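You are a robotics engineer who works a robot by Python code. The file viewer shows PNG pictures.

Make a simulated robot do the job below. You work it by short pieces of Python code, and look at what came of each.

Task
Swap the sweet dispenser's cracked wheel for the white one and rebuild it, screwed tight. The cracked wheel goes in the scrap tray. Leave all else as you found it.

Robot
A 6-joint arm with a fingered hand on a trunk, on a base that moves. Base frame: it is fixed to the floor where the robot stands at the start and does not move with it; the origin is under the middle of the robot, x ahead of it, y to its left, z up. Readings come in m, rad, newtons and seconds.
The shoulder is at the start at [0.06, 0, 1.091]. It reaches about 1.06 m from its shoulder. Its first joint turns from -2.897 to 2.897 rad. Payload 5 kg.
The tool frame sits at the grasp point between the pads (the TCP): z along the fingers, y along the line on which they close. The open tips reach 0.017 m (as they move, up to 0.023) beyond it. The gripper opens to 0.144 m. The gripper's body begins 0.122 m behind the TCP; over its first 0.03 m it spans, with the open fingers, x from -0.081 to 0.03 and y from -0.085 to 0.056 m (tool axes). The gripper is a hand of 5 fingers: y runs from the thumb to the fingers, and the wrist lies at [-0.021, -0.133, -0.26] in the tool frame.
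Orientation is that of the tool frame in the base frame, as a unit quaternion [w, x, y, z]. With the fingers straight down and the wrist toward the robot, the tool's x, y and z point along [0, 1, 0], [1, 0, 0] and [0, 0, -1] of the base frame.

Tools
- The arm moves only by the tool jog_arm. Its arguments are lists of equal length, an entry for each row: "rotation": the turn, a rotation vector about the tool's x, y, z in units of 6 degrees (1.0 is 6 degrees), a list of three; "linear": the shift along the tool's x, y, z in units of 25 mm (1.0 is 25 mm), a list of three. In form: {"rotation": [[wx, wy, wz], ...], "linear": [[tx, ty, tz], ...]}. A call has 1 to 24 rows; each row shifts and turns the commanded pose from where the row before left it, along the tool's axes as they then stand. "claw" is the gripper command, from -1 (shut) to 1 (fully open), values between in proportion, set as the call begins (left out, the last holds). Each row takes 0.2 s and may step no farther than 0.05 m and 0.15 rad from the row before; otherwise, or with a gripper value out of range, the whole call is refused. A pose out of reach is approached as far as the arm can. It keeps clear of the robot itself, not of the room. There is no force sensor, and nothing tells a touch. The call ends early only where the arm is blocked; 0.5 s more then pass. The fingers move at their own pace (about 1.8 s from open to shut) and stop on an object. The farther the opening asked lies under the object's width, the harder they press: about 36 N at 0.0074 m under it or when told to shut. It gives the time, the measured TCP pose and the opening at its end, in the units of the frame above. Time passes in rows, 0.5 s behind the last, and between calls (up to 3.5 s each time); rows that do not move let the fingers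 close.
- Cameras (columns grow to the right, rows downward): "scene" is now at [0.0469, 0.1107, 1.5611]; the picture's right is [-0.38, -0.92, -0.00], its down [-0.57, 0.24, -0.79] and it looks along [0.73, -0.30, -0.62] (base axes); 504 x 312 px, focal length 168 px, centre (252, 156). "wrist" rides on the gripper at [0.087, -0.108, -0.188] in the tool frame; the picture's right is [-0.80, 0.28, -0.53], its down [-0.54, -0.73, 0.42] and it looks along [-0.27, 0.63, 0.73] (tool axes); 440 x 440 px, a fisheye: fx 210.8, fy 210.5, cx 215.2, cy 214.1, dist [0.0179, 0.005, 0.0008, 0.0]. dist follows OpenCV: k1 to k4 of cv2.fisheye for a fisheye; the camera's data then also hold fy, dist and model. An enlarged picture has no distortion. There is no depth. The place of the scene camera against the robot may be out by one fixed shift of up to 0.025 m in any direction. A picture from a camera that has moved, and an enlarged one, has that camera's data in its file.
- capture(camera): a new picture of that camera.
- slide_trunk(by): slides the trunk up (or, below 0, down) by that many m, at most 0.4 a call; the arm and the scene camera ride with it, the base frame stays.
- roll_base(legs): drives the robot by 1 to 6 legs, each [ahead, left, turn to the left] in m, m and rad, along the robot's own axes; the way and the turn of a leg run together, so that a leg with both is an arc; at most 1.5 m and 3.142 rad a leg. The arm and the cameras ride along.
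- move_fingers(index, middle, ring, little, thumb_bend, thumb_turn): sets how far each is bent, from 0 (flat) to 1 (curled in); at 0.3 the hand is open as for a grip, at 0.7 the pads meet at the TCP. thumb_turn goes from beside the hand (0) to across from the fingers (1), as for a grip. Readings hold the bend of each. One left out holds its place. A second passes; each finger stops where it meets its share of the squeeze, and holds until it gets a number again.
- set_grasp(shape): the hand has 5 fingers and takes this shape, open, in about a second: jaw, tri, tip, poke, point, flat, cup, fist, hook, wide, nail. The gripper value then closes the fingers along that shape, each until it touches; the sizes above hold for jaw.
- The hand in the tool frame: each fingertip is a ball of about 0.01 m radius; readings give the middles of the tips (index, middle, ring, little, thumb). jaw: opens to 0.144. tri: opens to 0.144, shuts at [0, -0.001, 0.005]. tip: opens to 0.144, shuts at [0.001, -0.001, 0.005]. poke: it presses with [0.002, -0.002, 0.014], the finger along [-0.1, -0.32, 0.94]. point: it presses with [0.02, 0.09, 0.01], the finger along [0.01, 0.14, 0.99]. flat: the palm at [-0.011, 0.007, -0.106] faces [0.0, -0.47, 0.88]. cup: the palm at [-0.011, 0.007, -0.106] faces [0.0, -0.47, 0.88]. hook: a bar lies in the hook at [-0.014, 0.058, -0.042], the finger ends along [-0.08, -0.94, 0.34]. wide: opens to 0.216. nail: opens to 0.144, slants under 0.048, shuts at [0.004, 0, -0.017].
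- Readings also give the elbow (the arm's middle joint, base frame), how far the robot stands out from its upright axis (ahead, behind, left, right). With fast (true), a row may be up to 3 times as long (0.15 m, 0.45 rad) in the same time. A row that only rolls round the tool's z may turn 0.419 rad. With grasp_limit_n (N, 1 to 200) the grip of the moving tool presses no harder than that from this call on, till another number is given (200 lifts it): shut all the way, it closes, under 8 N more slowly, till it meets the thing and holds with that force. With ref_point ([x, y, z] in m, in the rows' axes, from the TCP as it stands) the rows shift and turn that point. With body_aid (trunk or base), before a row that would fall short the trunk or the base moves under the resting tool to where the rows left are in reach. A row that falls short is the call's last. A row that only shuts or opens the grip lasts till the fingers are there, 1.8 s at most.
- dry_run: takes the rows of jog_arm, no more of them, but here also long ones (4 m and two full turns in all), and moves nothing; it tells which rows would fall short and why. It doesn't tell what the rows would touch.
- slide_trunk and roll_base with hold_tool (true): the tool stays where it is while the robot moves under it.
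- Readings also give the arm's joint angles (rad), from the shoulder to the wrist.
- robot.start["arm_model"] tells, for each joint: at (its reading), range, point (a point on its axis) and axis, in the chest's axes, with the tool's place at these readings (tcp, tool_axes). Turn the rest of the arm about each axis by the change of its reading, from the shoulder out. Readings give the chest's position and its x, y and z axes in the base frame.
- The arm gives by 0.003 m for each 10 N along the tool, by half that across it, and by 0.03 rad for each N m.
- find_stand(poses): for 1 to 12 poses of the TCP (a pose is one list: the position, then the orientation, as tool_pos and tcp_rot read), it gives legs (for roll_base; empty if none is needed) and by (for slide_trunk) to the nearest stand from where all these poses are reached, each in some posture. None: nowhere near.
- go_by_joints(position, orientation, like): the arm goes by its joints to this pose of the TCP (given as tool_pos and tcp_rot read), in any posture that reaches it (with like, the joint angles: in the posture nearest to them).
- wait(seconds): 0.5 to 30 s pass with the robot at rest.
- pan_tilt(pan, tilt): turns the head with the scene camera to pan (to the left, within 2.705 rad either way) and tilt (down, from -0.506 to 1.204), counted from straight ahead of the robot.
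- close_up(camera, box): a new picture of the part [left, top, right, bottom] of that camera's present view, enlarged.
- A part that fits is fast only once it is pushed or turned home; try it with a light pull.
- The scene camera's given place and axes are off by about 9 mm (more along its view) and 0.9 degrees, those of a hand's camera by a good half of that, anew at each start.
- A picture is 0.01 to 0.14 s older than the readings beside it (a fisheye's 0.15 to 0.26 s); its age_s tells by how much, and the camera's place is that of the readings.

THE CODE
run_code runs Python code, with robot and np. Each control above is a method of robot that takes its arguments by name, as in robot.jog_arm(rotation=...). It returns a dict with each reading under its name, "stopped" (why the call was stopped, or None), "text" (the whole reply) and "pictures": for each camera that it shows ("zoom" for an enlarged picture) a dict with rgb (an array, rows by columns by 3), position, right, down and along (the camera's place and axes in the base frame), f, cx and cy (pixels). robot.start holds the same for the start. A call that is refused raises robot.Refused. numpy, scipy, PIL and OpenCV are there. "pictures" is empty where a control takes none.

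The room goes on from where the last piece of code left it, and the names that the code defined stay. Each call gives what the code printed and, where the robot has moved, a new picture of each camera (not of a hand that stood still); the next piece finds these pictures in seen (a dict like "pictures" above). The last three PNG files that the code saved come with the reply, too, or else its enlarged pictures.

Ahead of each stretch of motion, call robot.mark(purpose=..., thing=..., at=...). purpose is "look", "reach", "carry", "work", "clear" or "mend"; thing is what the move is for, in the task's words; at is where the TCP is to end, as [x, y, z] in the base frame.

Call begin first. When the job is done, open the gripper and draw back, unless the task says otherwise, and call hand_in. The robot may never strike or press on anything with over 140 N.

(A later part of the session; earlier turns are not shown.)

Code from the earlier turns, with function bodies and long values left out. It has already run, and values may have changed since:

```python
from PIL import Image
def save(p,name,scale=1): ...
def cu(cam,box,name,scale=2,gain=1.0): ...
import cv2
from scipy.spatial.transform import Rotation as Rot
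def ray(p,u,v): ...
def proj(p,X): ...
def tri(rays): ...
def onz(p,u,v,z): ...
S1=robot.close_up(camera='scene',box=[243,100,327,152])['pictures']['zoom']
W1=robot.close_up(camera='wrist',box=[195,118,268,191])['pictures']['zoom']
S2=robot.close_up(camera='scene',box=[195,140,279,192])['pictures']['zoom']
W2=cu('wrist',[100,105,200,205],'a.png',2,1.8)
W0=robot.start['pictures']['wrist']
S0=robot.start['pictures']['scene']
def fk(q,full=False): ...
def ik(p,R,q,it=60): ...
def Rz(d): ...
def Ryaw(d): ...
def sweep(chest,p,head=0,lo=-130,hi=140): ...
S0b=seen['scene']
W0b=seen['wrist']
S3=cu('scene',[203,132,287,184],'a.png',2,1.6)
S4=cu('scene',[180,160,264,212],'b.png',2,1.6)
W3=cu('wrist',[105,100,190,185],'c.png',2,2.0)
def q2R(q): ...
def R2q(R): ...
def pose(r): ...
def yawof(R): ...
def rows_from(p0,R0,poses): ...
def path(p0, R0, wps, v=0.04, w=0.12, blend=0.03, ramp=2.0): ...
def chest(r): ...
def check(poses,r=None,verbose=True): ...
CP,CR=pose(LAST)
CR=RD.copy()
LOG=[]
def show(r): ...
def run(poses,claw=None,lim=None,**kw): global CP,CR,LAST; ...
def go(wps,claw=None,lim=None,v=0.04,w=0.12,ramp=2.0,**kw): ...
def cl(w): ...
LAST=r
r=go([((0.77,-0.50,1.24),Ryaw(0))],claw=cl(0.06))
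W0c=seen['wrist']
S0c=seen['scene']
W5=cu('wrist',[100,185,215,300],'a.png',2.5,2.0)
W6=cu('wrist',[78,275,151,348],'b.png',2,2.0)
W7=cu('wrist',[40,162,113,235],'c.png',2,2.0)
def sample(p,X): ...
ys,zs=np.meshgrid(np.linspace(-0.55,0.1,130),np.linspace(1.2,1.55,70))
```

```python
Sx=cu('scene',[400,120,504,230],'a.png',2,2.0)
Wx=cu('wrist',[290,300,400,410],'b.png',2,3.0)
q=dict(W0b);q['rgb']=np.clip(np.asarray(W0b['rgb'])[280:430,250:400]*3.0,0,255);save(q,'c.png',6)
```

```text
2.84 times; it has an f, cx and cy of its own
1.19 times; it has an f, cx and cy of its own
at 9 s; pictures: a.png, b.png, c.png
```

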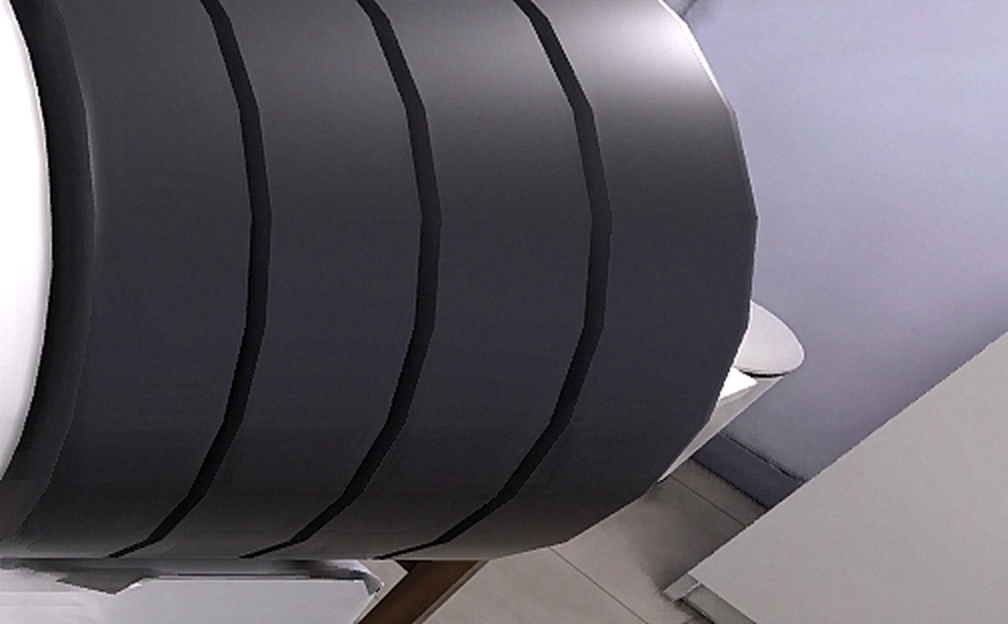

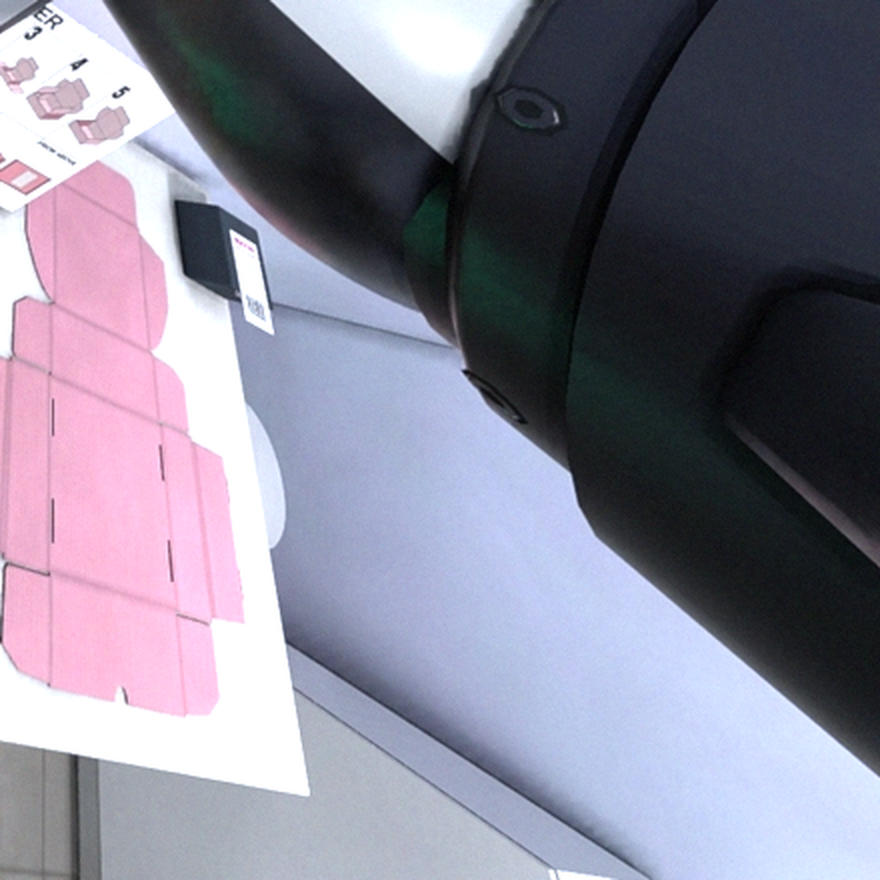

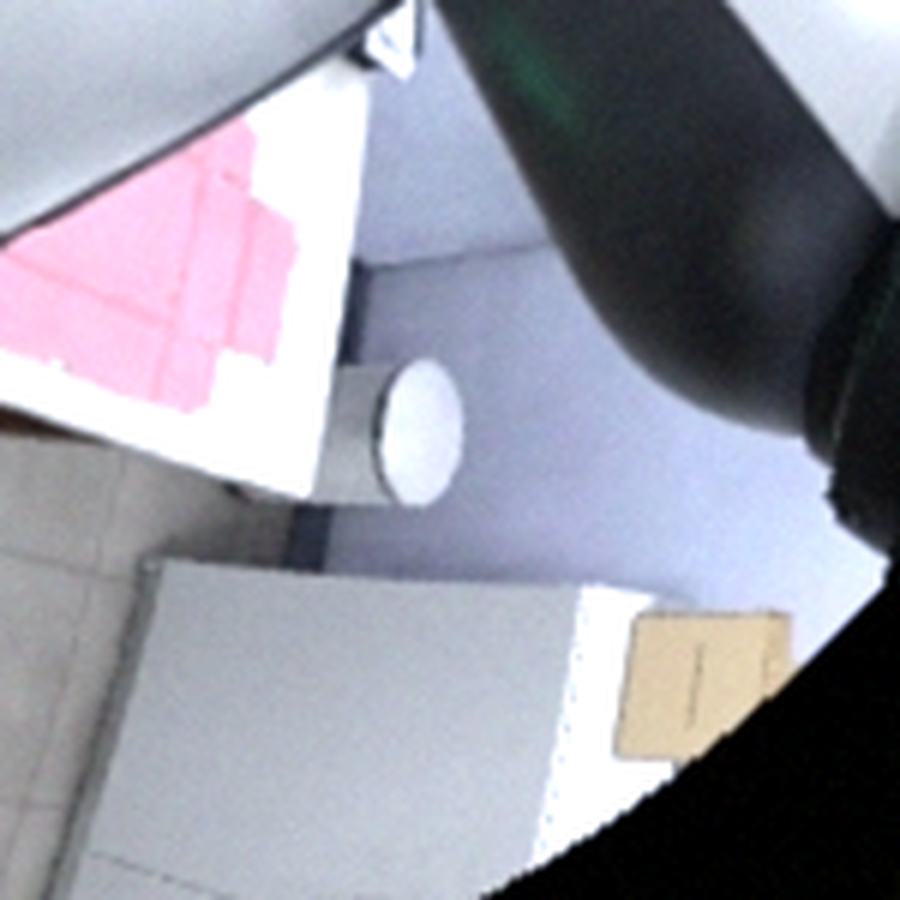

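```python
rs=[ray(W0b,250+450/6-.5,280+256/6-.5),ray(W0b,250+375/6-.5,280+267/6-.5),ray(Wx,350/2,323/2),ray(Wx,280/2,306/2),ray(S0,1480/3,178/3),ray(Sx,694/2,8/2)]
A=[];b=[]
for o,d in rs:
    n=np.array([-d[1],d[0]]);n/=np.linalg.norm(n);A.append(n);b.append(n@o[:2]);print(o,np.degrees(np.arctan2(d[1],d[0])))
A=np.array(A);b=np.array(b)
x=np.linalg.lstsq(A[:4],b[:4],rcond=None)[0];print(x,A@x-b,'wall x at dispenser',x[0]+0.0416*(-0.48-x[1]))
print('floor line',onz(W0b,250+288/6,280+545/6,0),onz(Sx,760/2,505/2,0))
```

```text
[ 0.2325 -0.6464  1.5643] -72.24848765866344
[ 0.2325 -0.6464  1.5643] -72.29598665609467
[ 0.6601 -0.4101  1.4285] -83.93379736444362
[ 0.6601 -0.4101  1.4285] -83.96763508268944
[0.0469 0.1107 1.5611] -73.93176412748893
[ 0.1903 -0.2307  1.6306] -74.54251008042296
[ 0.9096 -2.7645] [-0.0009  0.0009 -0.0007  0.0007  0.0332  0.018 ] wall x at dispenser 1.004634847397878
floor line [ 0.3547 -2.7974  0.    ] [ 0.3259 -2.8194  0.    ]
at 9 s; pictures: none, as the robot has not moved
```

```python
def wallimg(p,xw,ys,zs):
    X=np.stack([(xw+0.0416*(ys+0.48)).ravel(),ys.ravel(),zs.ravel()],1)
    uv=proj(p,X).astype(np.float32)
    g=np.asarray(p['rgb']).astype(np.float32).mean(2)
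    return cv2.remap(g,uv[:,0].reshape(ys.shape),uv[:,1].reshape(ys.shape),cv2.INTER_LINEAR)
ys,zs=np.meshgrid(np.linspace(0.45,-0.40,340),np.linspace(1.55,1.16,156))
def bp(a):
    a=np.log(a+1);a=cv2.GaussianBlur(a,(0,0),3)-cv2.GaussianBlur(a,(0,0),10);a=a[20:-20,20:-20];return (a-a.mean())/a.std()
for xw in np.arange(0.96,1.16,0.01):
    print('%.2f'%xw,np.round([(bp(wallimg(S0,xw,ys,zs))*bp(wallimg(S0b,xw,ys,zs))).mean()],3),end='; ')
Image.fromarray(np.clip(np.vstack([bp(wallimg(p,1.03,ys,zs)) for p in (S0,S0b,W0,W0c)])*40+128,0,255).astype(np.uint8)).resize((900,1392)).save('a.png')
print('scene-frame table edge',onz(S3,850/2,368/2,0.828),onz(S4,1/2,303/2,0.828))
```

```text
0.96 [-0.066]; 0.97 [-0.063]; 0.98 [-0.059]; 0.99 [-0.05]; 1.00 [-0.041]; 1.01 [-0.029]; 1.02 [-0.016]; 1.03 [0.001]; 1.04 [0.021]; 1.05 [0.042]; 1.06 [0.063]; 1.07 [0.079]; 1.08 [0.09]; 1.09 [0.095]; 1.10 [0.094]; 1.11 [0.086]; 1.12 [0.075]; 1.13 [0.061]; 1.14 [0.045]; 1.15 [0.031]; scene-frame table edge [ 1.0006 -0.7418  0.828 ] [ 1.0329 -0.0864  0.828 ]
at 9 s; pictures: a.png
```

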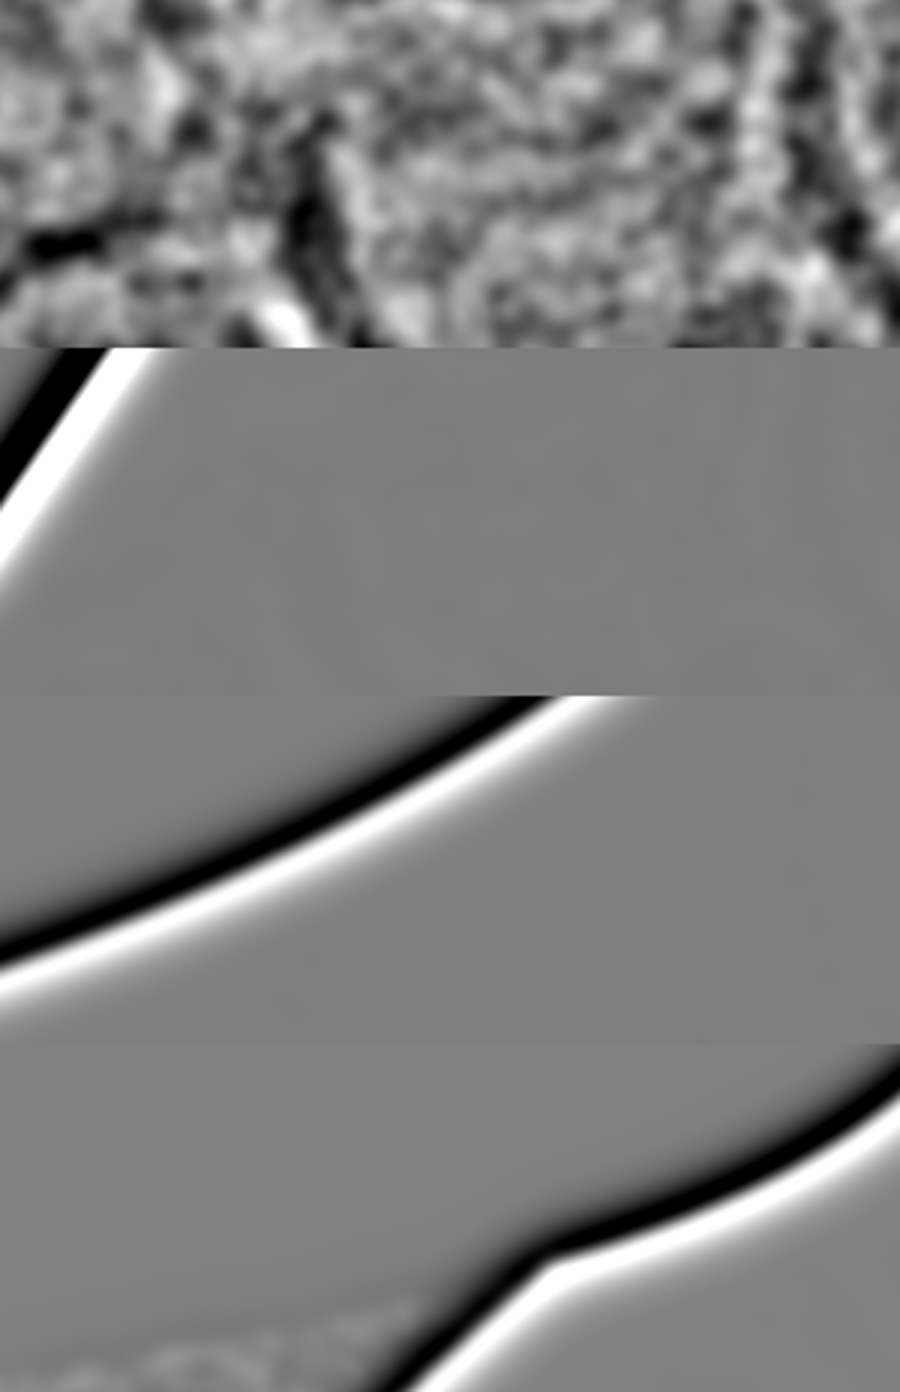

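```python
ys,zs=np.meshgrid(np.linspace(0.20,-0.38,232),np.linspace(1.5,0.93,228))
def bp(a):
    a=np.log(a+1);a=cv2.GaussianBlur(a,(0,0),2.5)-cv2.GaussianBlur(a,(0,0),9);a=a[20:-20,20:-20];a=np.clip(a,-0.01,0.01);return (a-a.mean())/a.std()
for xw in np.arange(0.96,1.18,0.01):
    print('%.2f'%xw,np.round([(bp(wallimg(S0,xw,ys,zs))*bp(wallimg(S0b,xw,ys,zs))).mean(),(bp(wallimg(S0,xw,ys,zs))*bp(wallimg(S0c,xw,ys,zs))).mean()],3))
Image.fromarray(np.clip(np.hstack([bp(wallimg(p,1.06,ys,zs)) for p in (S0,S0b,S0c)])*40+128,0,255).astype(np.uint8)).resize((1152,376)).save('a.png')
```

```text
0.96 [0.225 0.2  ]
0.97 [0.299 0.27 ]
0.98 [0.383 0.348]
0.99 [0.471 0.43 ]
1.00 [0.556 0.511]
1.01 [0.633 0.589]
1.02 [0.695 0.651]
1.03 [0.726 0.683]
1.04 [0.721 0.681]
1.05 [0.672 0.641]
1.06 [0.587 0.568]
1.07 [0.477 0.472]
1.08 [0.361 0.367]
1.09 [0.245 0.264]
1.10 [0.141 0.172]
1.11 [0.055 0.097]
1.12 [-0.013  0.041]
1.13 [-0.062 -0.001]
1.14 [-0.096 -0.038]
1.15 [-0.121 -0.071]
1.16 [-0.135 -0.097]
1.17 [-0.141 -0.116]
at 9 s; pictures: a.png
```

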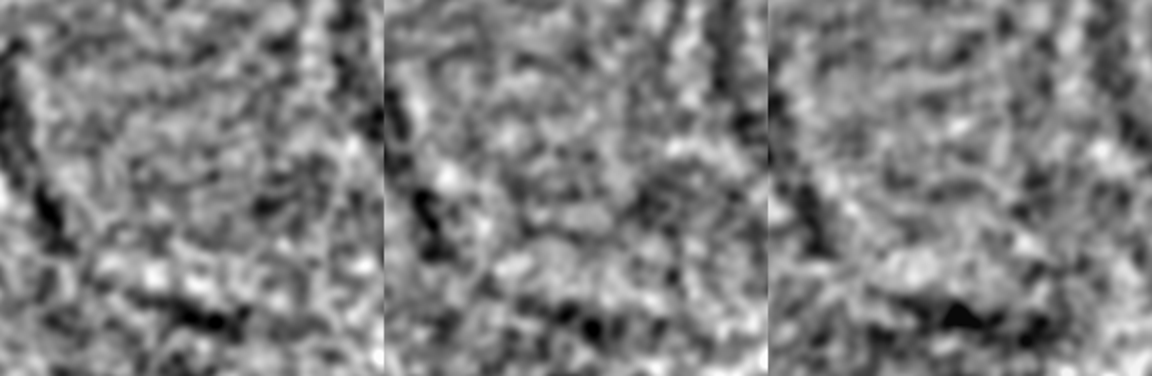

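```python
VIEWS={}
def zoomat(cam,X,half=None,base=None):
    p=base or robot.capture(camera=cam)['pictures'][cam]
    u,v=proj(p,X)[0]
    if cam=='wrist':
        h=half or 36; box=[u-h,v-h,u+h,v+h]
    else:
        h=half or 42; box=[u-h,v-h*26/42,u+h,v+h*26/42]
    box=[int(round(b)) for b in box]
    W,H=(440,440) if cam=='wrist' else (504,312)
    dx=max(0,-box[0])-max(0,box[2]-W);dy=max(0,-box[1])-max(0,box[3]-H)
    box=[box[0]+dx,box[1]+dy,box[2]+dx,box[3]+dy]
    z=robot.close_up(camera=cam,box=box)['pictures']['zoom']
    z=dict(z);z['cam']=cam;z['CP']=CP.copy();z['CR']=CR.copy();z['meas']=pose(LAST);z['chest']=chest(LAST)
    return z
def sv(p,name,scale=2,gain=1.8):
    q={'rgb':np.clip(np.asarray(p['rgb']).astype(float)*gain,0,255)};save(q,name,scale)
# keep further views from this pose for calibration
VIEWS['c_top']=zoomat('wrist',[0.904,-0.48,1.08],40)
VIEWS['c_scene']=zoomat('scene',[0.908,-0.483,1.08])
VIEWS['c_hand']=zoomat('scene',[0.77,-0.5,1.30])
sv(VIEWS['c_hand'],'c.png')
r=go([((0.900,-0.480,1.16),Ryaw(-75))],claw=cl(0.055));print(r['text'])
VIEWS['d_top']=zoomat('wrist',[0.904,-0.48,1.11],55);sv(VIEWS['d_top'],'a.png')
VIEWS['d_scene']=zoomat('scene',[0.908,-0.483,1.14]);sv(VIEWS['d_scene'],'b.png')
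```

```text
rows 12 max dq 0.24 err 0.0000 min|j6| 0.89 end q [ 0.0242  0.5921  0.      1.1021 -1.0959  1.5463  0.9603]
t 11.4 pos [ 0.8999 -0.4804  1.1601] yaw -75.3 tilt 0.11 w 0.0542 err mm [-0.1 -0.4  0.1] rot err deg [ 0.01 -0.11 -0.3 ] stopped None
t: 11.4
tool_pos: [0.8999, -0.4804, 1.1601]
tcp_rot: [0.0, 0.992, 0.128, 0.001]
width: 0.0542
shape: tri
bend: [0.54, 0.55, 0.95, 0.96, 0.55, 1.0]
fingertips: [[0.0115, 0.0385, 0.006], [-0.0127, 0.038, 0.0052], [-0.0351, -0.0098, -0.0796], [-0.0527, -0.0117, -0.0879], [-0.0002, -0.0385, 0.0038]]
joint angles: [0.023, 0.592, 0.0, 1.1, -1.1, 1.552, 0.963]
elbow: [0.4336, -0.3473, 1.4314]
joints allow a turn about the tool's z of: [0.524, -2.443]
trunk travel left (down, up): [-0.57, 0.02]
robot x, y, heading: [0.1405, -0.3437, -0.002]
stands out: [0.829, 0.319, 0.319, 0.319]
chest position: [0.1444, -0.3415, 1.1603]
chest axes: [[1.0, -0.0016, -0.0017], [0.0016, 1.0, -0.0003], [0.0017, 0.0003, 1.0]]
head pan, tilt: [-0.391, 0.665]
at 11 s; pictures: scene, wrist, c.png, a.png, b.png
```

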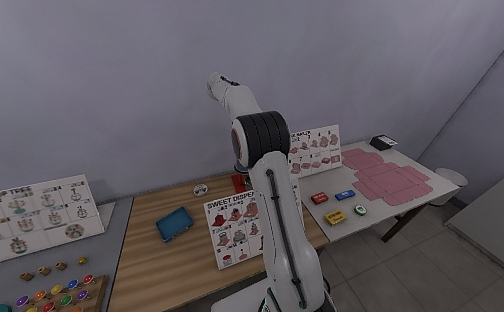

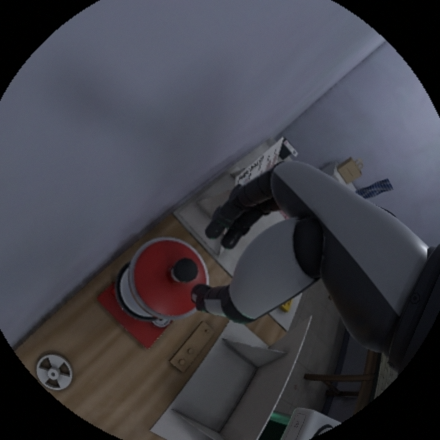

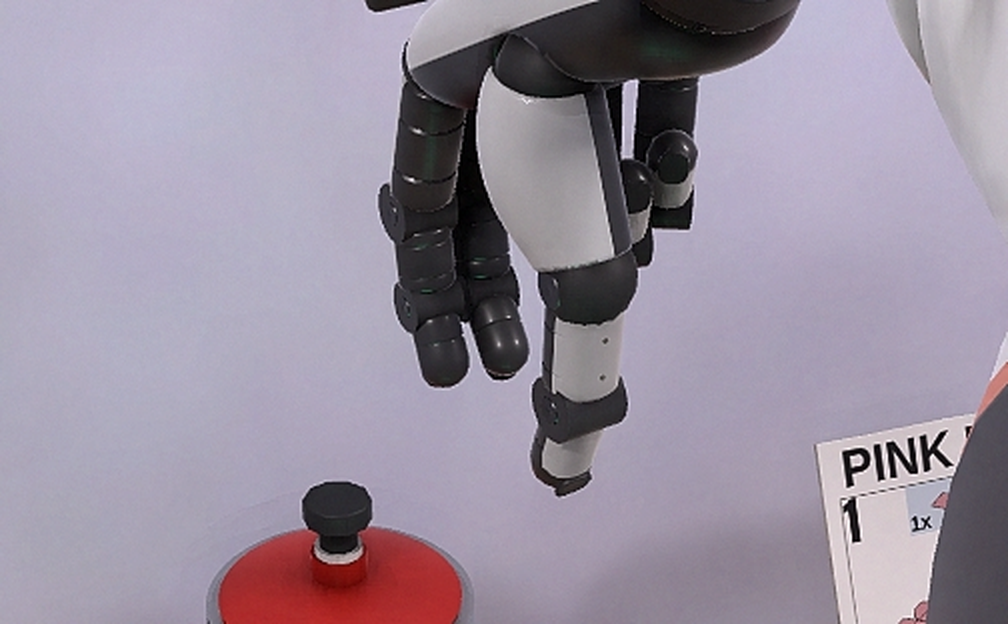

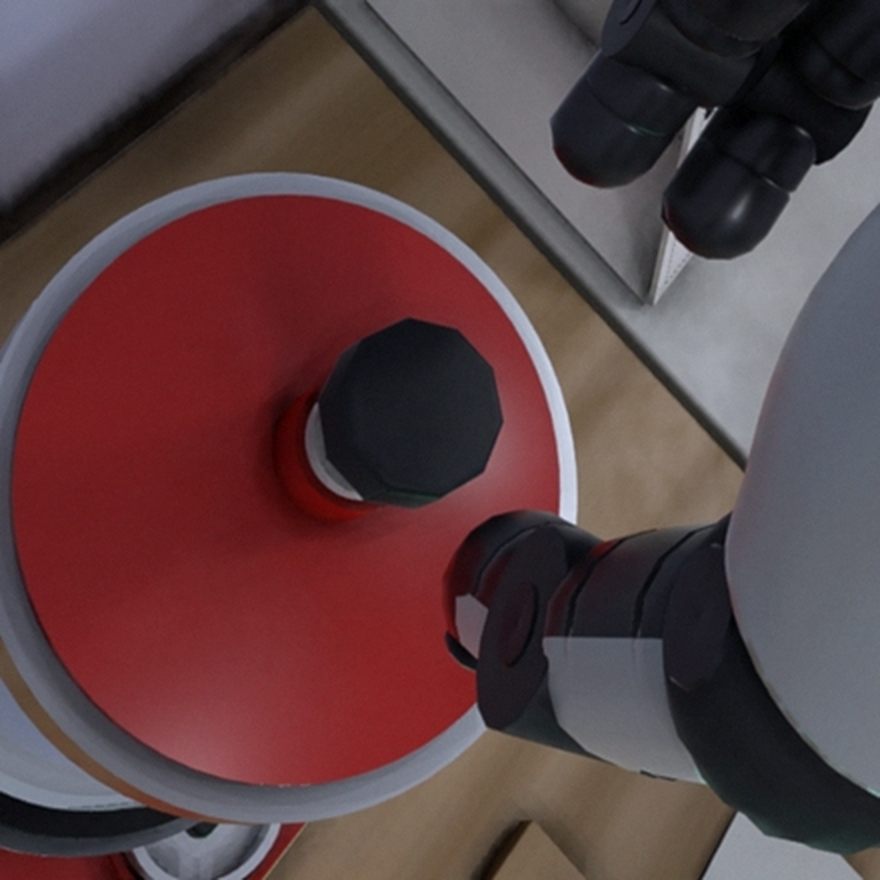

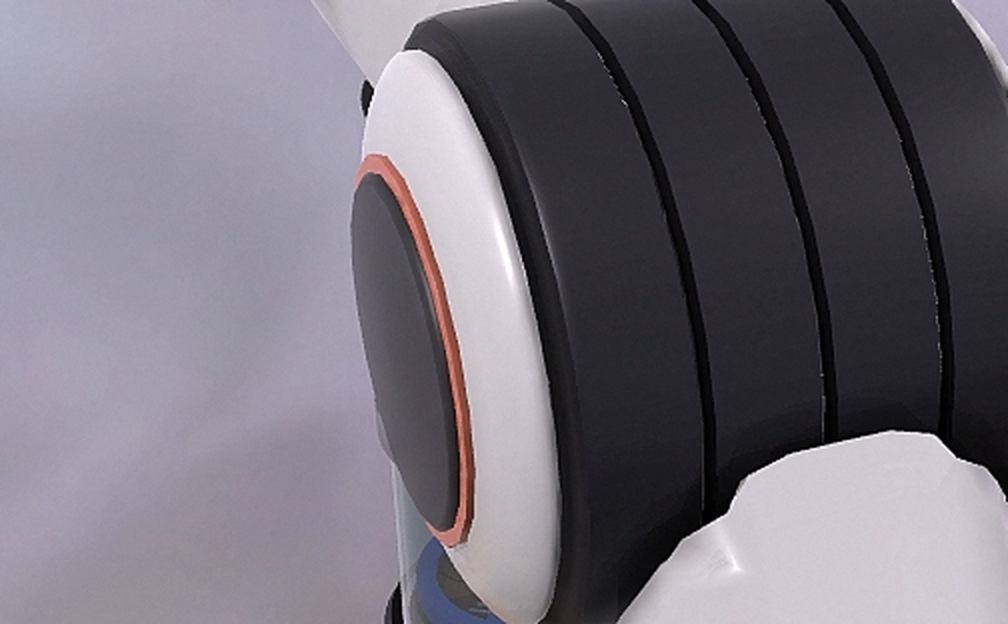

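```python
W0d=seen['wrist']
VIEWS['d_base']=zoomat('wrist',[0.84,-0.42,0.81],52,W0d);sv(VIEWS['d_base'],'a.png')
VIEWS['d_wheel']=zoomat('wrist',[0.92,-0.195,0.83],30,W0d);sv(VIEWS['d_wheel'],'b.png')
VIEWS['d_block']=zoomat('wrist',[0.68,-0.46,0.82],42,W0d);sv(VIEWS['d_block'],'c.png',2,2.5)
```

```text
at 11 s; pictures: a.png, b.png, c.png
```

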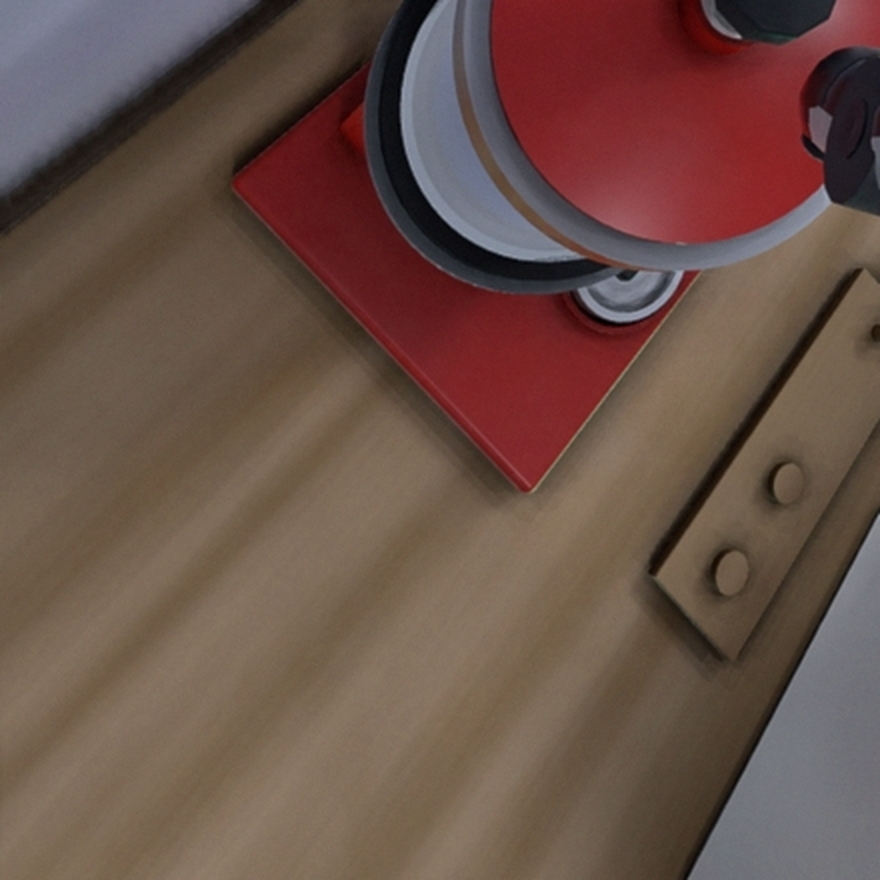

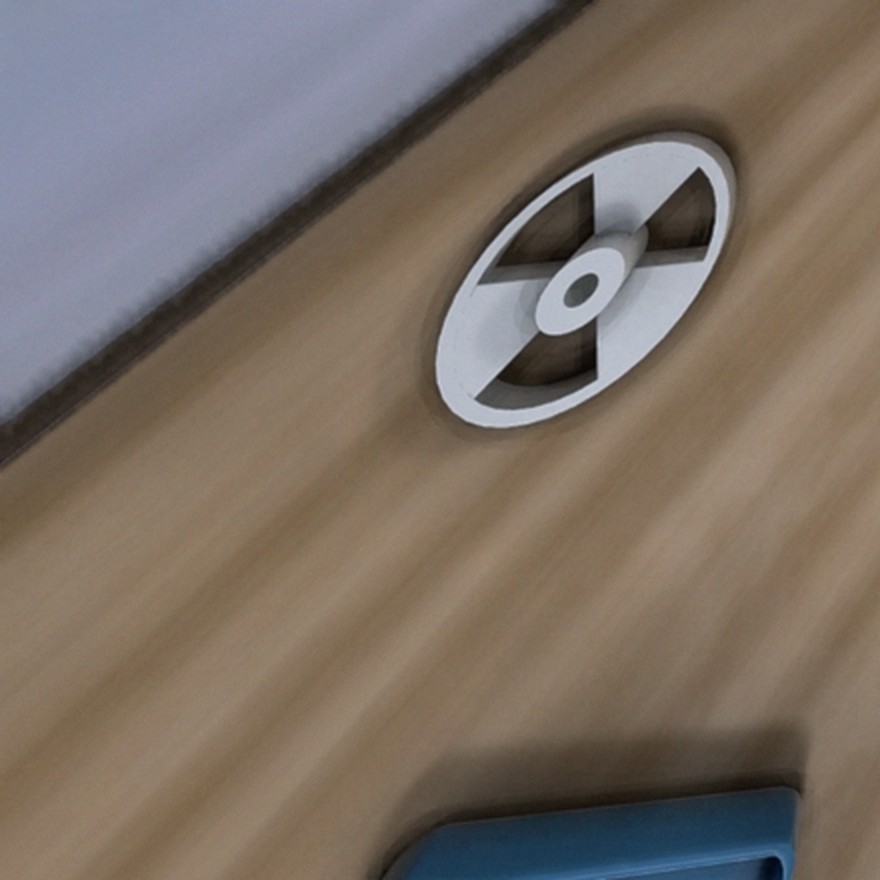

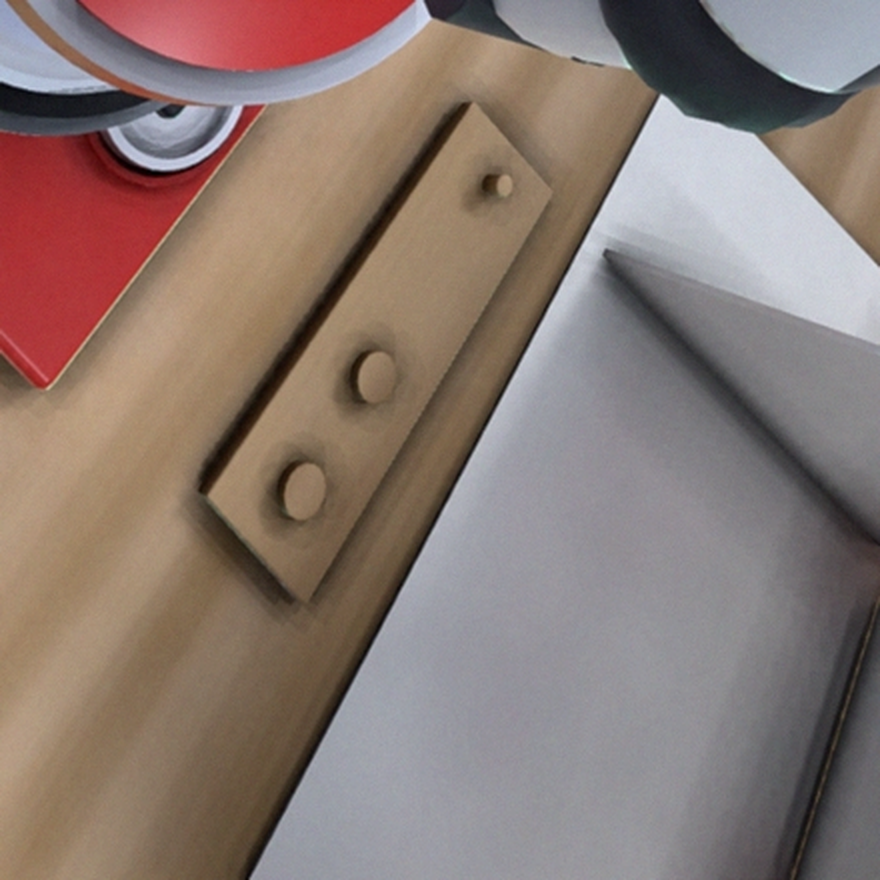

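```python
from scipy.optimize import least_squares
V=VIEWS
OBS=[]
def ob(p,pid,s,**pts):
    for k,(u,v) in pts.items(): OBS.append((p,pid,k,u/s,v/s))
ob(S1,'Sa',2,knob=(527,101),bBL=(305,545))
ob(S2,'Sa',2,hub=(599,152),cTL=(874,117),bBL=(881,65))
ob(S3,'Sb',2,knob=(491,95),bBL=(334,527))
ob(S4,'Sb',2,bBL=(610,192),hub=(238,330),cTL=(277,521))
ob(W1,'Wa',2,knob=(697,228),bBL=(163,514),bBR=(430,720))
ob(W2,'Wa',2,hub=(675,364),cTL=(598,344))
ob(W3,'Wb',2,knob=(641,199),bBR=(637,690),bFL=(183,665),bFR=(478,868))
ob(W5,'Wc',2.5,knob=(902,236),bBL=(425,357),bFL=(99,768),bFR=(557,1026))
ob(W6,'Wc',2,c1=(360,177),c2=(763,402),c3=(672,562),c4=(234,335),p1=(357,283),p2=(468,343),p3=(680,455),rib=(597,692))
ob(W7,'Wc',2,hub=(504,435))
ob(V['d_top'],'Wd',2,knob=(418,404))
ob(V['d_base'],'Wd',2,bBL=(233,182),bFL=(532,491))
ob(V['d_wheel'],'Wd',2,hub=(581,290))
ob(V['d_block'],'Wd',2,c1=(207,494),c2=(475,102),c3=(553,191),c4=(306,602),p1=(305,491),p2=(376,377),p3=(505,185),rib=(606,251))
def corr(p,cal,dp=None):
    # cal: shift (camera axes) and turn (camera axes); dp: pose noise in base axes
    M=np.array([p['right'],p['down'],p['along']]).T
    U,_,Vt=np.linalg.svd(M);M=U@Vt
    pos=np.array(p['position'])+M@cal[:3];M=M@Rot.from_rotvec(cal[3:6]).as_matrix()
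    if dp is not None:
        pos=pos+dp[:3];M=Rot.from_rotvec(dp[3:]).as_matrix()@M
    q=dict(p);q['position']=pos;q['right'],q['down'],q['along']=M.T;return q
def bundle(OBS,extra=None,verbose=True):
    names=sorted({o[2] for o in OBS});pids=sorted({o[1] for o in OBS})
    X0=np.array([tri([ray(o[0],o[3],o[4]) for o in OBS if o[2]==n])[0] for n in names])
    def un(x): return x[:6],x[6:12],dict(zip(pids,x[12:12+6*len(pids)].reshape(-1,6))),dict(zip(names,x[12+6*len(pids):].reshape(-1,3)))
    def f(x):
        cw,cs,dp,X=un(x);res=[]
        for p,pid,k,u,v in OBS:
            q=corr(p,cw if pid[0]=='W' else cs,dp[pid])
            res+=list((proj(q,X[k])[0]-[u,v])/0.7)
        res+=list(cw[:3]/0.003)+list(cw[3:]/0.006)+list(cs[:3]/0.015)+list(cs[3:]/0.01)
        for pid in pids: res+=list(dp[pid][:3]/(0.0007 if pid[0]=='W' else 0.001))+list(dp[pid][3:]/0.0012)
        if extra: res+=extra(cw,cs,X)
        return np.array(res)
    s=least_squares(f,np.r_[np.zeros(12+6*len(pids)),X0.ravel()],x_scale=0.001,loss='soft_l1',f_scale=2)
    cw,cs,dp,X=un(s.x);cov=np.linalg.inv(s.jac.T@s.jac);sd=np.sqrt(np.diag(cov));_,_,_,SX=un(sd)
    if verbose:
        print('cw',cw,sd[:6]);print('cs',cs,sd[6:12]);print('rms px',np.sqrt(np.mean((s.fun[:2*len(OBS)]*0.7)**2)))
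        for n in names:print(n,X[n],SX[n])
        for k in pids:print(k,dp[k]*1000)
    return cw,cs,dp,X
def flat(cw,cs,X):
    return [(X['bBL'][2]-X[k][2])/0.0005 for k in('bBR','bFL','bFR')]+[(X['c1'][2]-X[k][2])/0.0005 for k in('c2','c3','c4')]
CW,CS,DP,PX=bundle(OBS,flat)
```

```text
cw [ 0.0051 -0.0016  0.003   0.0037 -0.0082 -0.0012] [0.0025 0.0019 0.0028 0.0016 0.0021 0.0021]
cs [ 0.004   0.0222  0.0081 -0.0052 -0.0087 -0.005 ] [0.0032 0.0039 0.0034 0.0026 0.003  0.0028]
rms px 0.5819491665957978
bBL [ 0.9716 -0.3973  0.808 ] [0.0015 0.0015 0.0042]
bBR [ 0.9668 -0.562   0.8081] [0.0021 0.0015 0.0043]
bFL [ 0.7971 -0.3884  0.8081] [0.0013 0.0015 0.0043]
bFR [ 0.7885 -0.5549  0.8081] [0.0013 0.0014 0.0043]
c1 [ 0.7313 -0.3953  0.8051] [0.0013 0.0015 0.0045]
c2 [ 0.719  -0.5444  0.8053] [0.0012 0.0013 0.0045]
c3 [ 0.6705 -0.5408  0.8052] [0.0013 0.0014 0.0045]
c4 [ 0.6822 -0.3919  0.805 ] [0.0014 0.0015 0.0045]
cTL [ 0.6188 -0.2035  1.0595] [0.0022 0.0016 0.004 ]
hub [ 0.9275 -0.1908  0.8281] [0.0018 0.0019 0.0042]
knob [ 0.9093 -0.4776  1.1116] [0.0012 0.0012 0.0039]
p1 [ 0.705  -0.4128  0.8123] [0.0013 0.0014 0.0046]
p2 [ 0.702  -0.4506  0.8117] [0.0013 0.0014 0.0046]
p3 [ 0.6963 -0.5253  0.8181] [0.0012 0.0013 0.0046]
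rib [ 0.6349 -0.5392  0.8009] [0.0013 0.0014 0.0048]
Sa [ 0.5081  0.0299 -0.0082  0.1961 -0.3675 -0.1815]
Sb [-0.5374 -0.0372 -0.0758 -0.1526  0.4315  0.3165]
Wa [-0.1822  0.2219 -0.1495  0.2926  1.1589  0.0874]
Wb [ 0.0415 -0.1337  0.2192  0.6575 -0.565  -0.4781]
Wc [ 0.3742 -0.0364 -1.0846 -0.3677 -0.3694 -2.4773]
Wd [-0.2117 -0.0461  1.0319 -0.1771  0.3278  9.7427]
at 11 s; pictures: none, as the robot has not moved
```

```python
def cam(p,dp=None):
    w=(p.get('cam')=='wrist') or (np.asarray(p['rgb']).shape[1]==440)
    return corr(p,CW if w else CS,dp)
def circ(c,r,z,n=90):
    a=np.linspace(0,2*np.pi,n);return np.stack([c[0]+r*np.cos(a),c[1]+r*np.sin(a),np.full(n,z)],1)
def overlay(p,name,curves=(),balls=(),scale=2,gain=1.8,dp=None,crop=None):
    q=cam(p,dp)
    im=np.clip(np.asarray(p['rgb']).astype(float)*gain,0,255).astype(np.uint8)
    im=np.array(Image.fromarray(im).resize((int(im.shape[1]*scale),int(im.shape[0]*scale)),Image.LANCZOS))
    cols=[(0,255,0),(255,255,0),(0,255,255),(255,0,255),(255,128,0),(255,255,255)]
    for i,c in enumerate(curves):
        uv=proj(q,c)*scale-0.5
        for a in uv:
            if np.abs(a).max()<5000: cv2.circle(im,(int(a[0]*8),int(a[1]*8)),6,cols[i%6],-1,cv2.LINE_AA,3)
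    for X,rr in balls:
        d=X-q['position'];D=np.linalg.norm(d);d/=D;e1=np.cross(d,[0,0,1]);e1/=np.linalg.norm(e1);e2=np.cross(d,e1)
        a=np.linspace(0,2*np.pi,40);uv=proj(q,X+rr*(np.outer(np.cos(a),e1)+np.outer(np.sin(a),e2)))*scale-0.5
        for a in uv: cv2.circle(im,(int(a[0]*8),int(a[1]*8)),6,(0,255,0),-1,cv2.LINE_AA,3)
    if crop: im=im[crop[1]:crop[3],crop[0]:crop[2]]
    Image.fromarray(im).save(name)
def tips(r,which=(0,1,4)):
    p,R=pose(r);return [(p+R@np.array(r['fingertips'][i]),0.01) for i in which]
K=PX['knob']
overlay(V['d_top'],'a.png',[circ(K,0.015,K[2],40),circ(K,0.054,K[2]-0.045)],tips(LAST),dp=DP['Wd'])
overlay(W5,'b.png',[circ(K,0.015,K[2],40),circ(K,0.054,K[2]-0.045)],scale=2.5,dp=DP['Wc'])
overlay(S1,'c.png',[circ(K,0.015,K[2],40),circ(K,0.054,K[2]-0.045)],scale=4,dp=DP['Sa'],crop=(600,100,1400,1100))
print(V['d_top']['position'],V['d_top']['right'],W0d['position'],W0d['right'],V['d_base']['right'],V['d_block']['right'])
```

```text
[ 0.9581 -0.3546  1.3471] [-0.6983 -0.4784  0.5325] [ 0.9581 -0.3546  1.3471] [-0.6983 -0.4784  0.5325] [-0.6983 -0.4784  0.5325] [-0.6983 -0.4784  0.5325]
at 11 s; pictures: a.png, b.png, c.png
```

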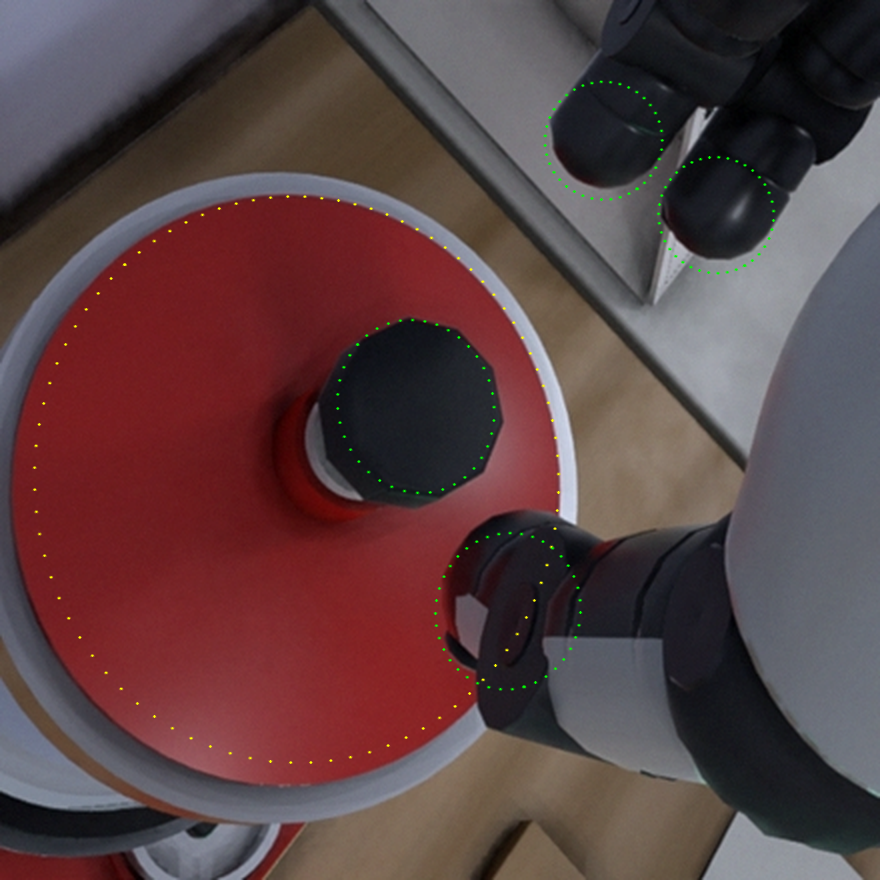

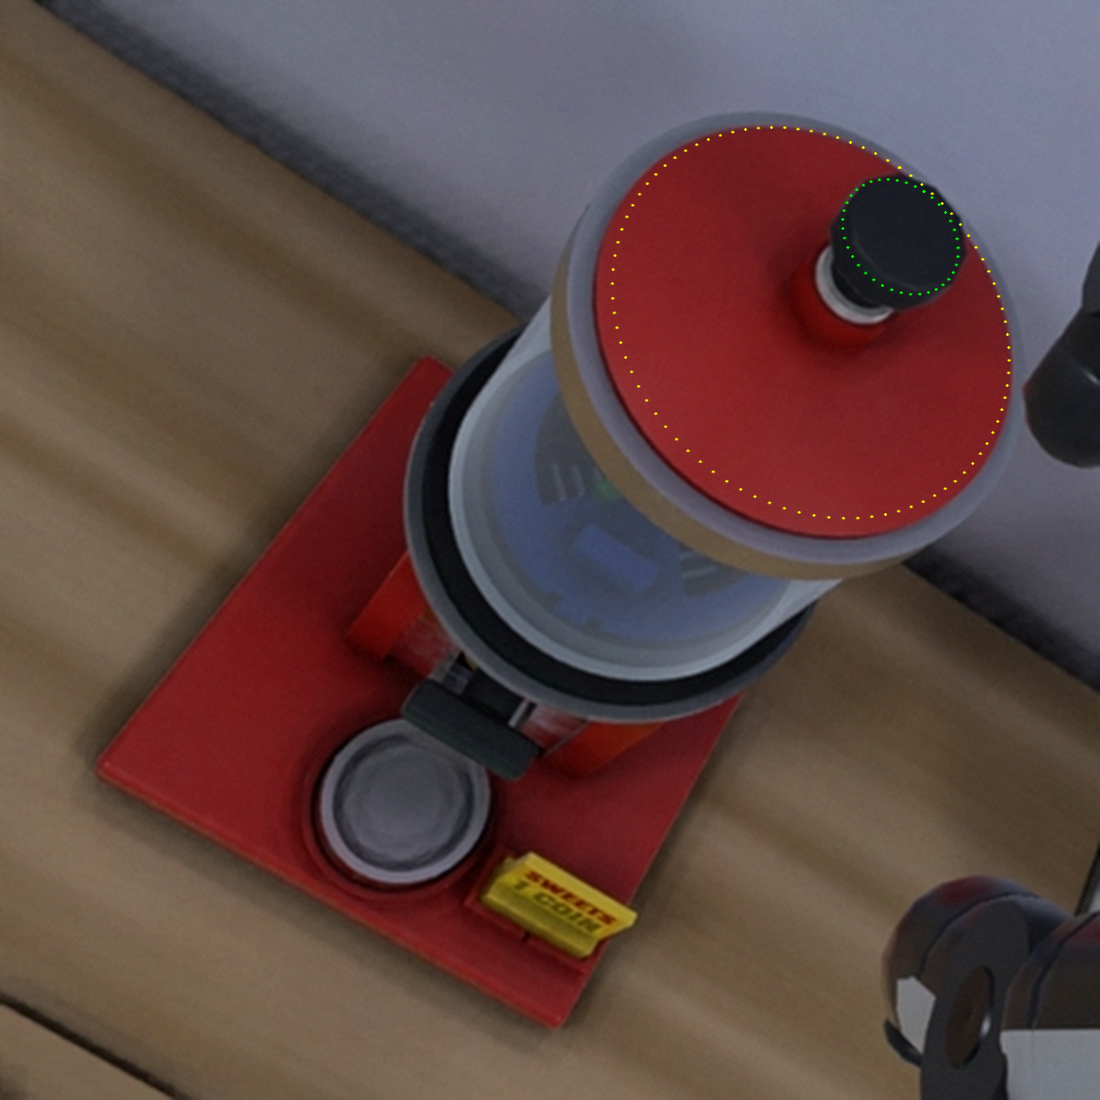

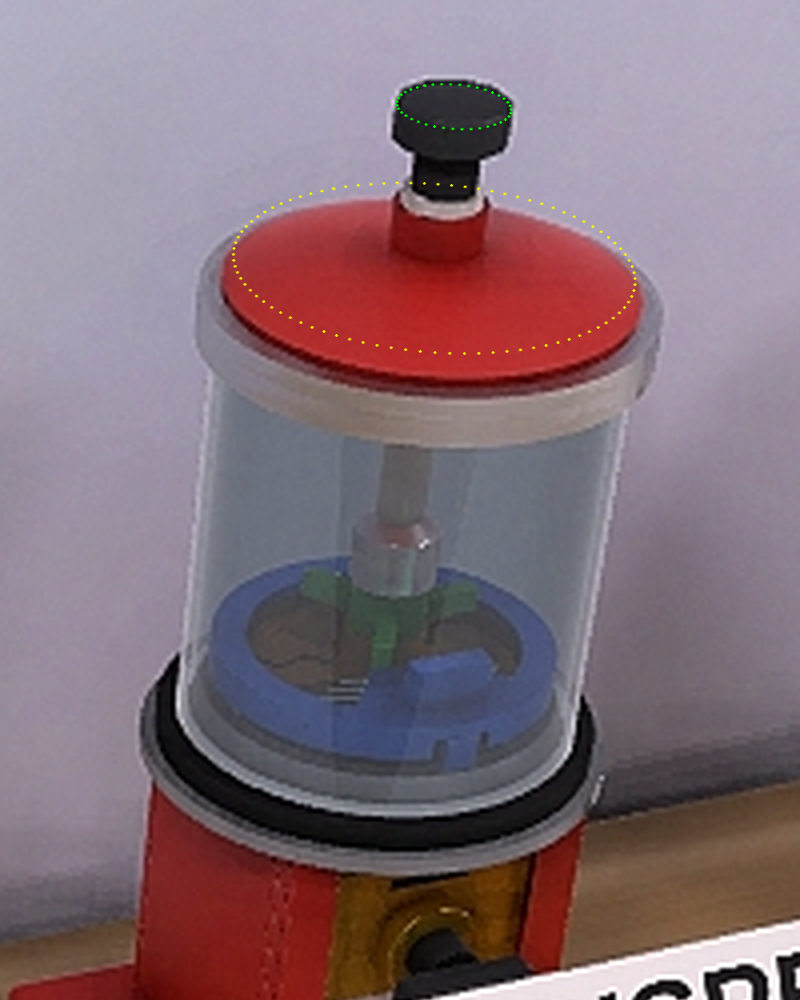

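```python
TIPOBS=[]
pD,RDm=pose(LAST)
TIPOBS.append((V['d_top'],pD+RDm@np.array(LAST['fingertips'][0]),603/2,137/2))
TIPOBS.append((V['d_top'],pD+RDm@np.array(LAST['fingertips'][1]),716/2,207/2))
def bundle(OBS,extra=None,verbose=True,sr=0.0015,sp=0.0007,show_res=False):
    names=sorted({o[2] for o in OBS});pids=sorted({o[1] for o in OBS})
    X0=np.array([tri([ray(o[0],o[3],o[4]) for o in OBS if o[2]==n])[0] for n in names])
    def un(x): return x[:6],x[6:12],dict(zip(pids,x[12:12+6*len(pids)].reshape(-1,6))),dict(zip(names,x[12+6*len(pids):].reshape(-1,3)))
    def f(x):
        cw,cs,dp,X=un(x);res=[]
        for p,pid,k,u,v in OBS:
            q=corr(p,cw if pid[0]=='W' else cs,dp[pid])
            res+=list((proj(q,X[k])[0]-[u,v])/0.8)
        for p,Xt,u,v in TIPOBS:
            res+=list((proj(corr(p,cw),Xt)[0]-[u,v])/3.0)
        res+=list(cw[:3]/0.003)+list(cw[3:]/0.006)+list(cs[:3]/0.015)+list(cs[3:]/0.01)
        for pid in pids: res+=list(dp[pid][:3]/(sp if pid[0]=='W' else 0.001))+list(dp[pid][3:]/sr)
        if extra: res+=extra(cw,cs,X)
        return np.array(res)
    s=least_squares(f,np.r_[np.zeros(12+6*len(pids)),X0.ravel()],x_scale=0.001)
    cw,cs,dp,X=un(s.x);cov=np.linalg.inv(s.jac.T@s.jac);sd=np.sqrt(np.diag(cov));_,_,_,SX=un(sd)
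    if verbose:
        print('cw',cw,sd[:6]);print('cs',cs,sd[6:12]);print('rms px',np.sqrt(np.mean((s.fun[:2*len(OBS)]*0.8)**2)),'tips',s.fun[2*len(OBS):2*len(OBS)+2*len(TIPOBS)]*3)
        for n in names:print(n,X[n],SX[n])
        for k in pids:print(k,dp[k]*1000)
        if show_res:
            for o,e in zip(OBS,s.fun[:2*len(OBS)].reshape(-1,2)*0.8):
                if np.abs(e).max()>1: print(o[1],o[2],e)
    return cw,cs,dp,X
CW,CS,DP,PX=bundle(OBS,flat,show_res=True)
```

```text
cw [ 0.005  -0.0023  0.0026  0.0039 -0.0078 -0.0008] [0.0009 0.0008 0.002  0.0016 0.0019 0.0022]
cs [ 0.0028  0.022   0.008  -0.0047 -0.0076 -0.0046] [0.0031 0.0027 0.0032 0.0027 0.0031 0.003 ]
rms px 0.633093245393075 tips [ 0.2843 -0.7862  0.2281  0.9042]
bBL [ 0.972  -0.3975  0.8088] [0.0013 0.0014 0.002 ]
bBR [ 0.9666 -0.562   0.8088] [0.0017 0.0014 0.002 ]
bFL [ 0.7977 -0.388   0.8089] [0.0012 0.0014 0.002 ]
bFR [ 0.789  -0.5549  0.8089] [0.0011 0.0013 0.002 ]
c1 [ 0.7319 -0.3948  0.8063] [0.0012 0.0014 0.0024]
c2 [ 0.7191 -0.5436  0.8064] [0.0011 0.0012 0.0025]
c3 [ 0.6707 -0.5399  0.8064] [0.0012 0.0013 0.0025]
c4 [ 0.6828 -0.3912  0.8061] [0.0012 0.0014 0.0024]
cTL [ 0.6196 -0.2033  1.0598] [0.0022 0.0014 0.0022]
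hub [ 0.9287 -0.1909  0.8282] [0.0015 0.0018 0.0019]
knob [ 0.9093 -0.4775  1.1125] [0.0009 0.0011 0.0015]
p1 [ 0.7056 -0.4121  0.8131] [0.0012 0.0013 0.0026]
p2 [ 0.7025 -0.4499  0.8127] [0.0011 0.0013 0.0026]
p3 [ 0.6965 -0.5244  0.8195] [0.0011 0.0012 0.0027]
rib [ 0.6353 -0.5381  0.8025] [0.0012 0.0013 0.003 ]
Sa [ 0.4372  0.0956 -0.0358  0.3351 -0.4478 -0.1531]
Sb [-0.4717 -0.094  -0.0631 -0.2706  0.5366  0.3513]
Wa [-0.1648  0.178  -0.0662  0.1609  1.4506 -0.167 ]
Wb [-0.0167 -0.1087  0.1048  1.322  -0.4208 -0.8116]
Wc [ 0.3921  0.0221 -1.0104 -0.4089 -0.5145 -4.0857]
Wd [-0.1937 -0.0922  1.0203 -0.5487  0.4897  5.4874]
Sa knob [-0.0188  1.0465]
Wa bBR [-0.6511  1.625 ]
Wb knob [1.3364 0.3035]
Wb bBR [ 0.6882 -1.8733]
Wb bFR [-2.4199  0.9415]
Wc bFR [ 1.753  -0.6175]
Wc c3 [-1.0422 -0.0322]
Wc hub [1.4113 1.1292]
Wd hub [-0.253   1.1599]
Wd c3 [ 0.1278 -1.2072]
at 11 s; pictures: none, as the robot has not moved
```

```python
AXY=np.array([0.9093,-0.4775])
def at(xy,z,yaw,a=(-0.0004,0.0015)):
    R=Ryaw(yaw);p=np.array([xy[0],xy[1],z])-R@np.array([a[0],a[1],0]);return (p,R)
def grip(claw=-1,lim=None):
    return run([(CP.copy(),CR.copy())],claw=claw,lim=lim)
r=go([at(AXY,1.135,-75),at(AXY,1.112,-75)],claw=cl(0.05),v=0.02)
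V['e_open']=zoomat('wrist',[*AXY,1.11],45)
overlay(V['e_open'],'a.png',[circ(AXY,0.015,1.1125,40)],tips(LAST))
r=grip(-1,25);print(r['fingertips'],r['bend'])
V['e_shut']=zoomat('wrist',[*AXY,1.11],45)
overlay(V['e_shut'],'b.png',[circ(AXY,0.015,1.1125,40)],tips(LAST))
```

```text
rows 4 max dq 0.04 err 0.0000 min|j6| 1.46 end q [ 0.0166  0.6306  0.      1.1561 -1.0799  1.4573  1.06  ]
t 12.7 pos [ 0.9095 -0.475   1.112 ] yaw -75.1 tilt 0.00 w 0.0502 err mm [0.2 0.9 0. ] rot err deg [ 0.    0.   -0.05] stopped None
t 15.3 pos [ 0.9098 -0.4752  1.1122] yaw -75.1 tilt 0.16 w 0.0225 err mm [0.5 0.7 0.2] rot err deg [ 0.13 -0.1  -0.05] stopped None
[[0.0118, 0.0166, 0.0048], [-0.0133, 0.0182, 0.0051], [-0.0347, -0.0077, -0.0915], [-0.0523, -0.007, -0.0977], [-0.0001, -0.0261, 0.0038]] [0.66, 0.66, 1.0, 1.0, 0.61, 1.0]
at 15 s; pictures: scene, wrist, a.png, b.png
```

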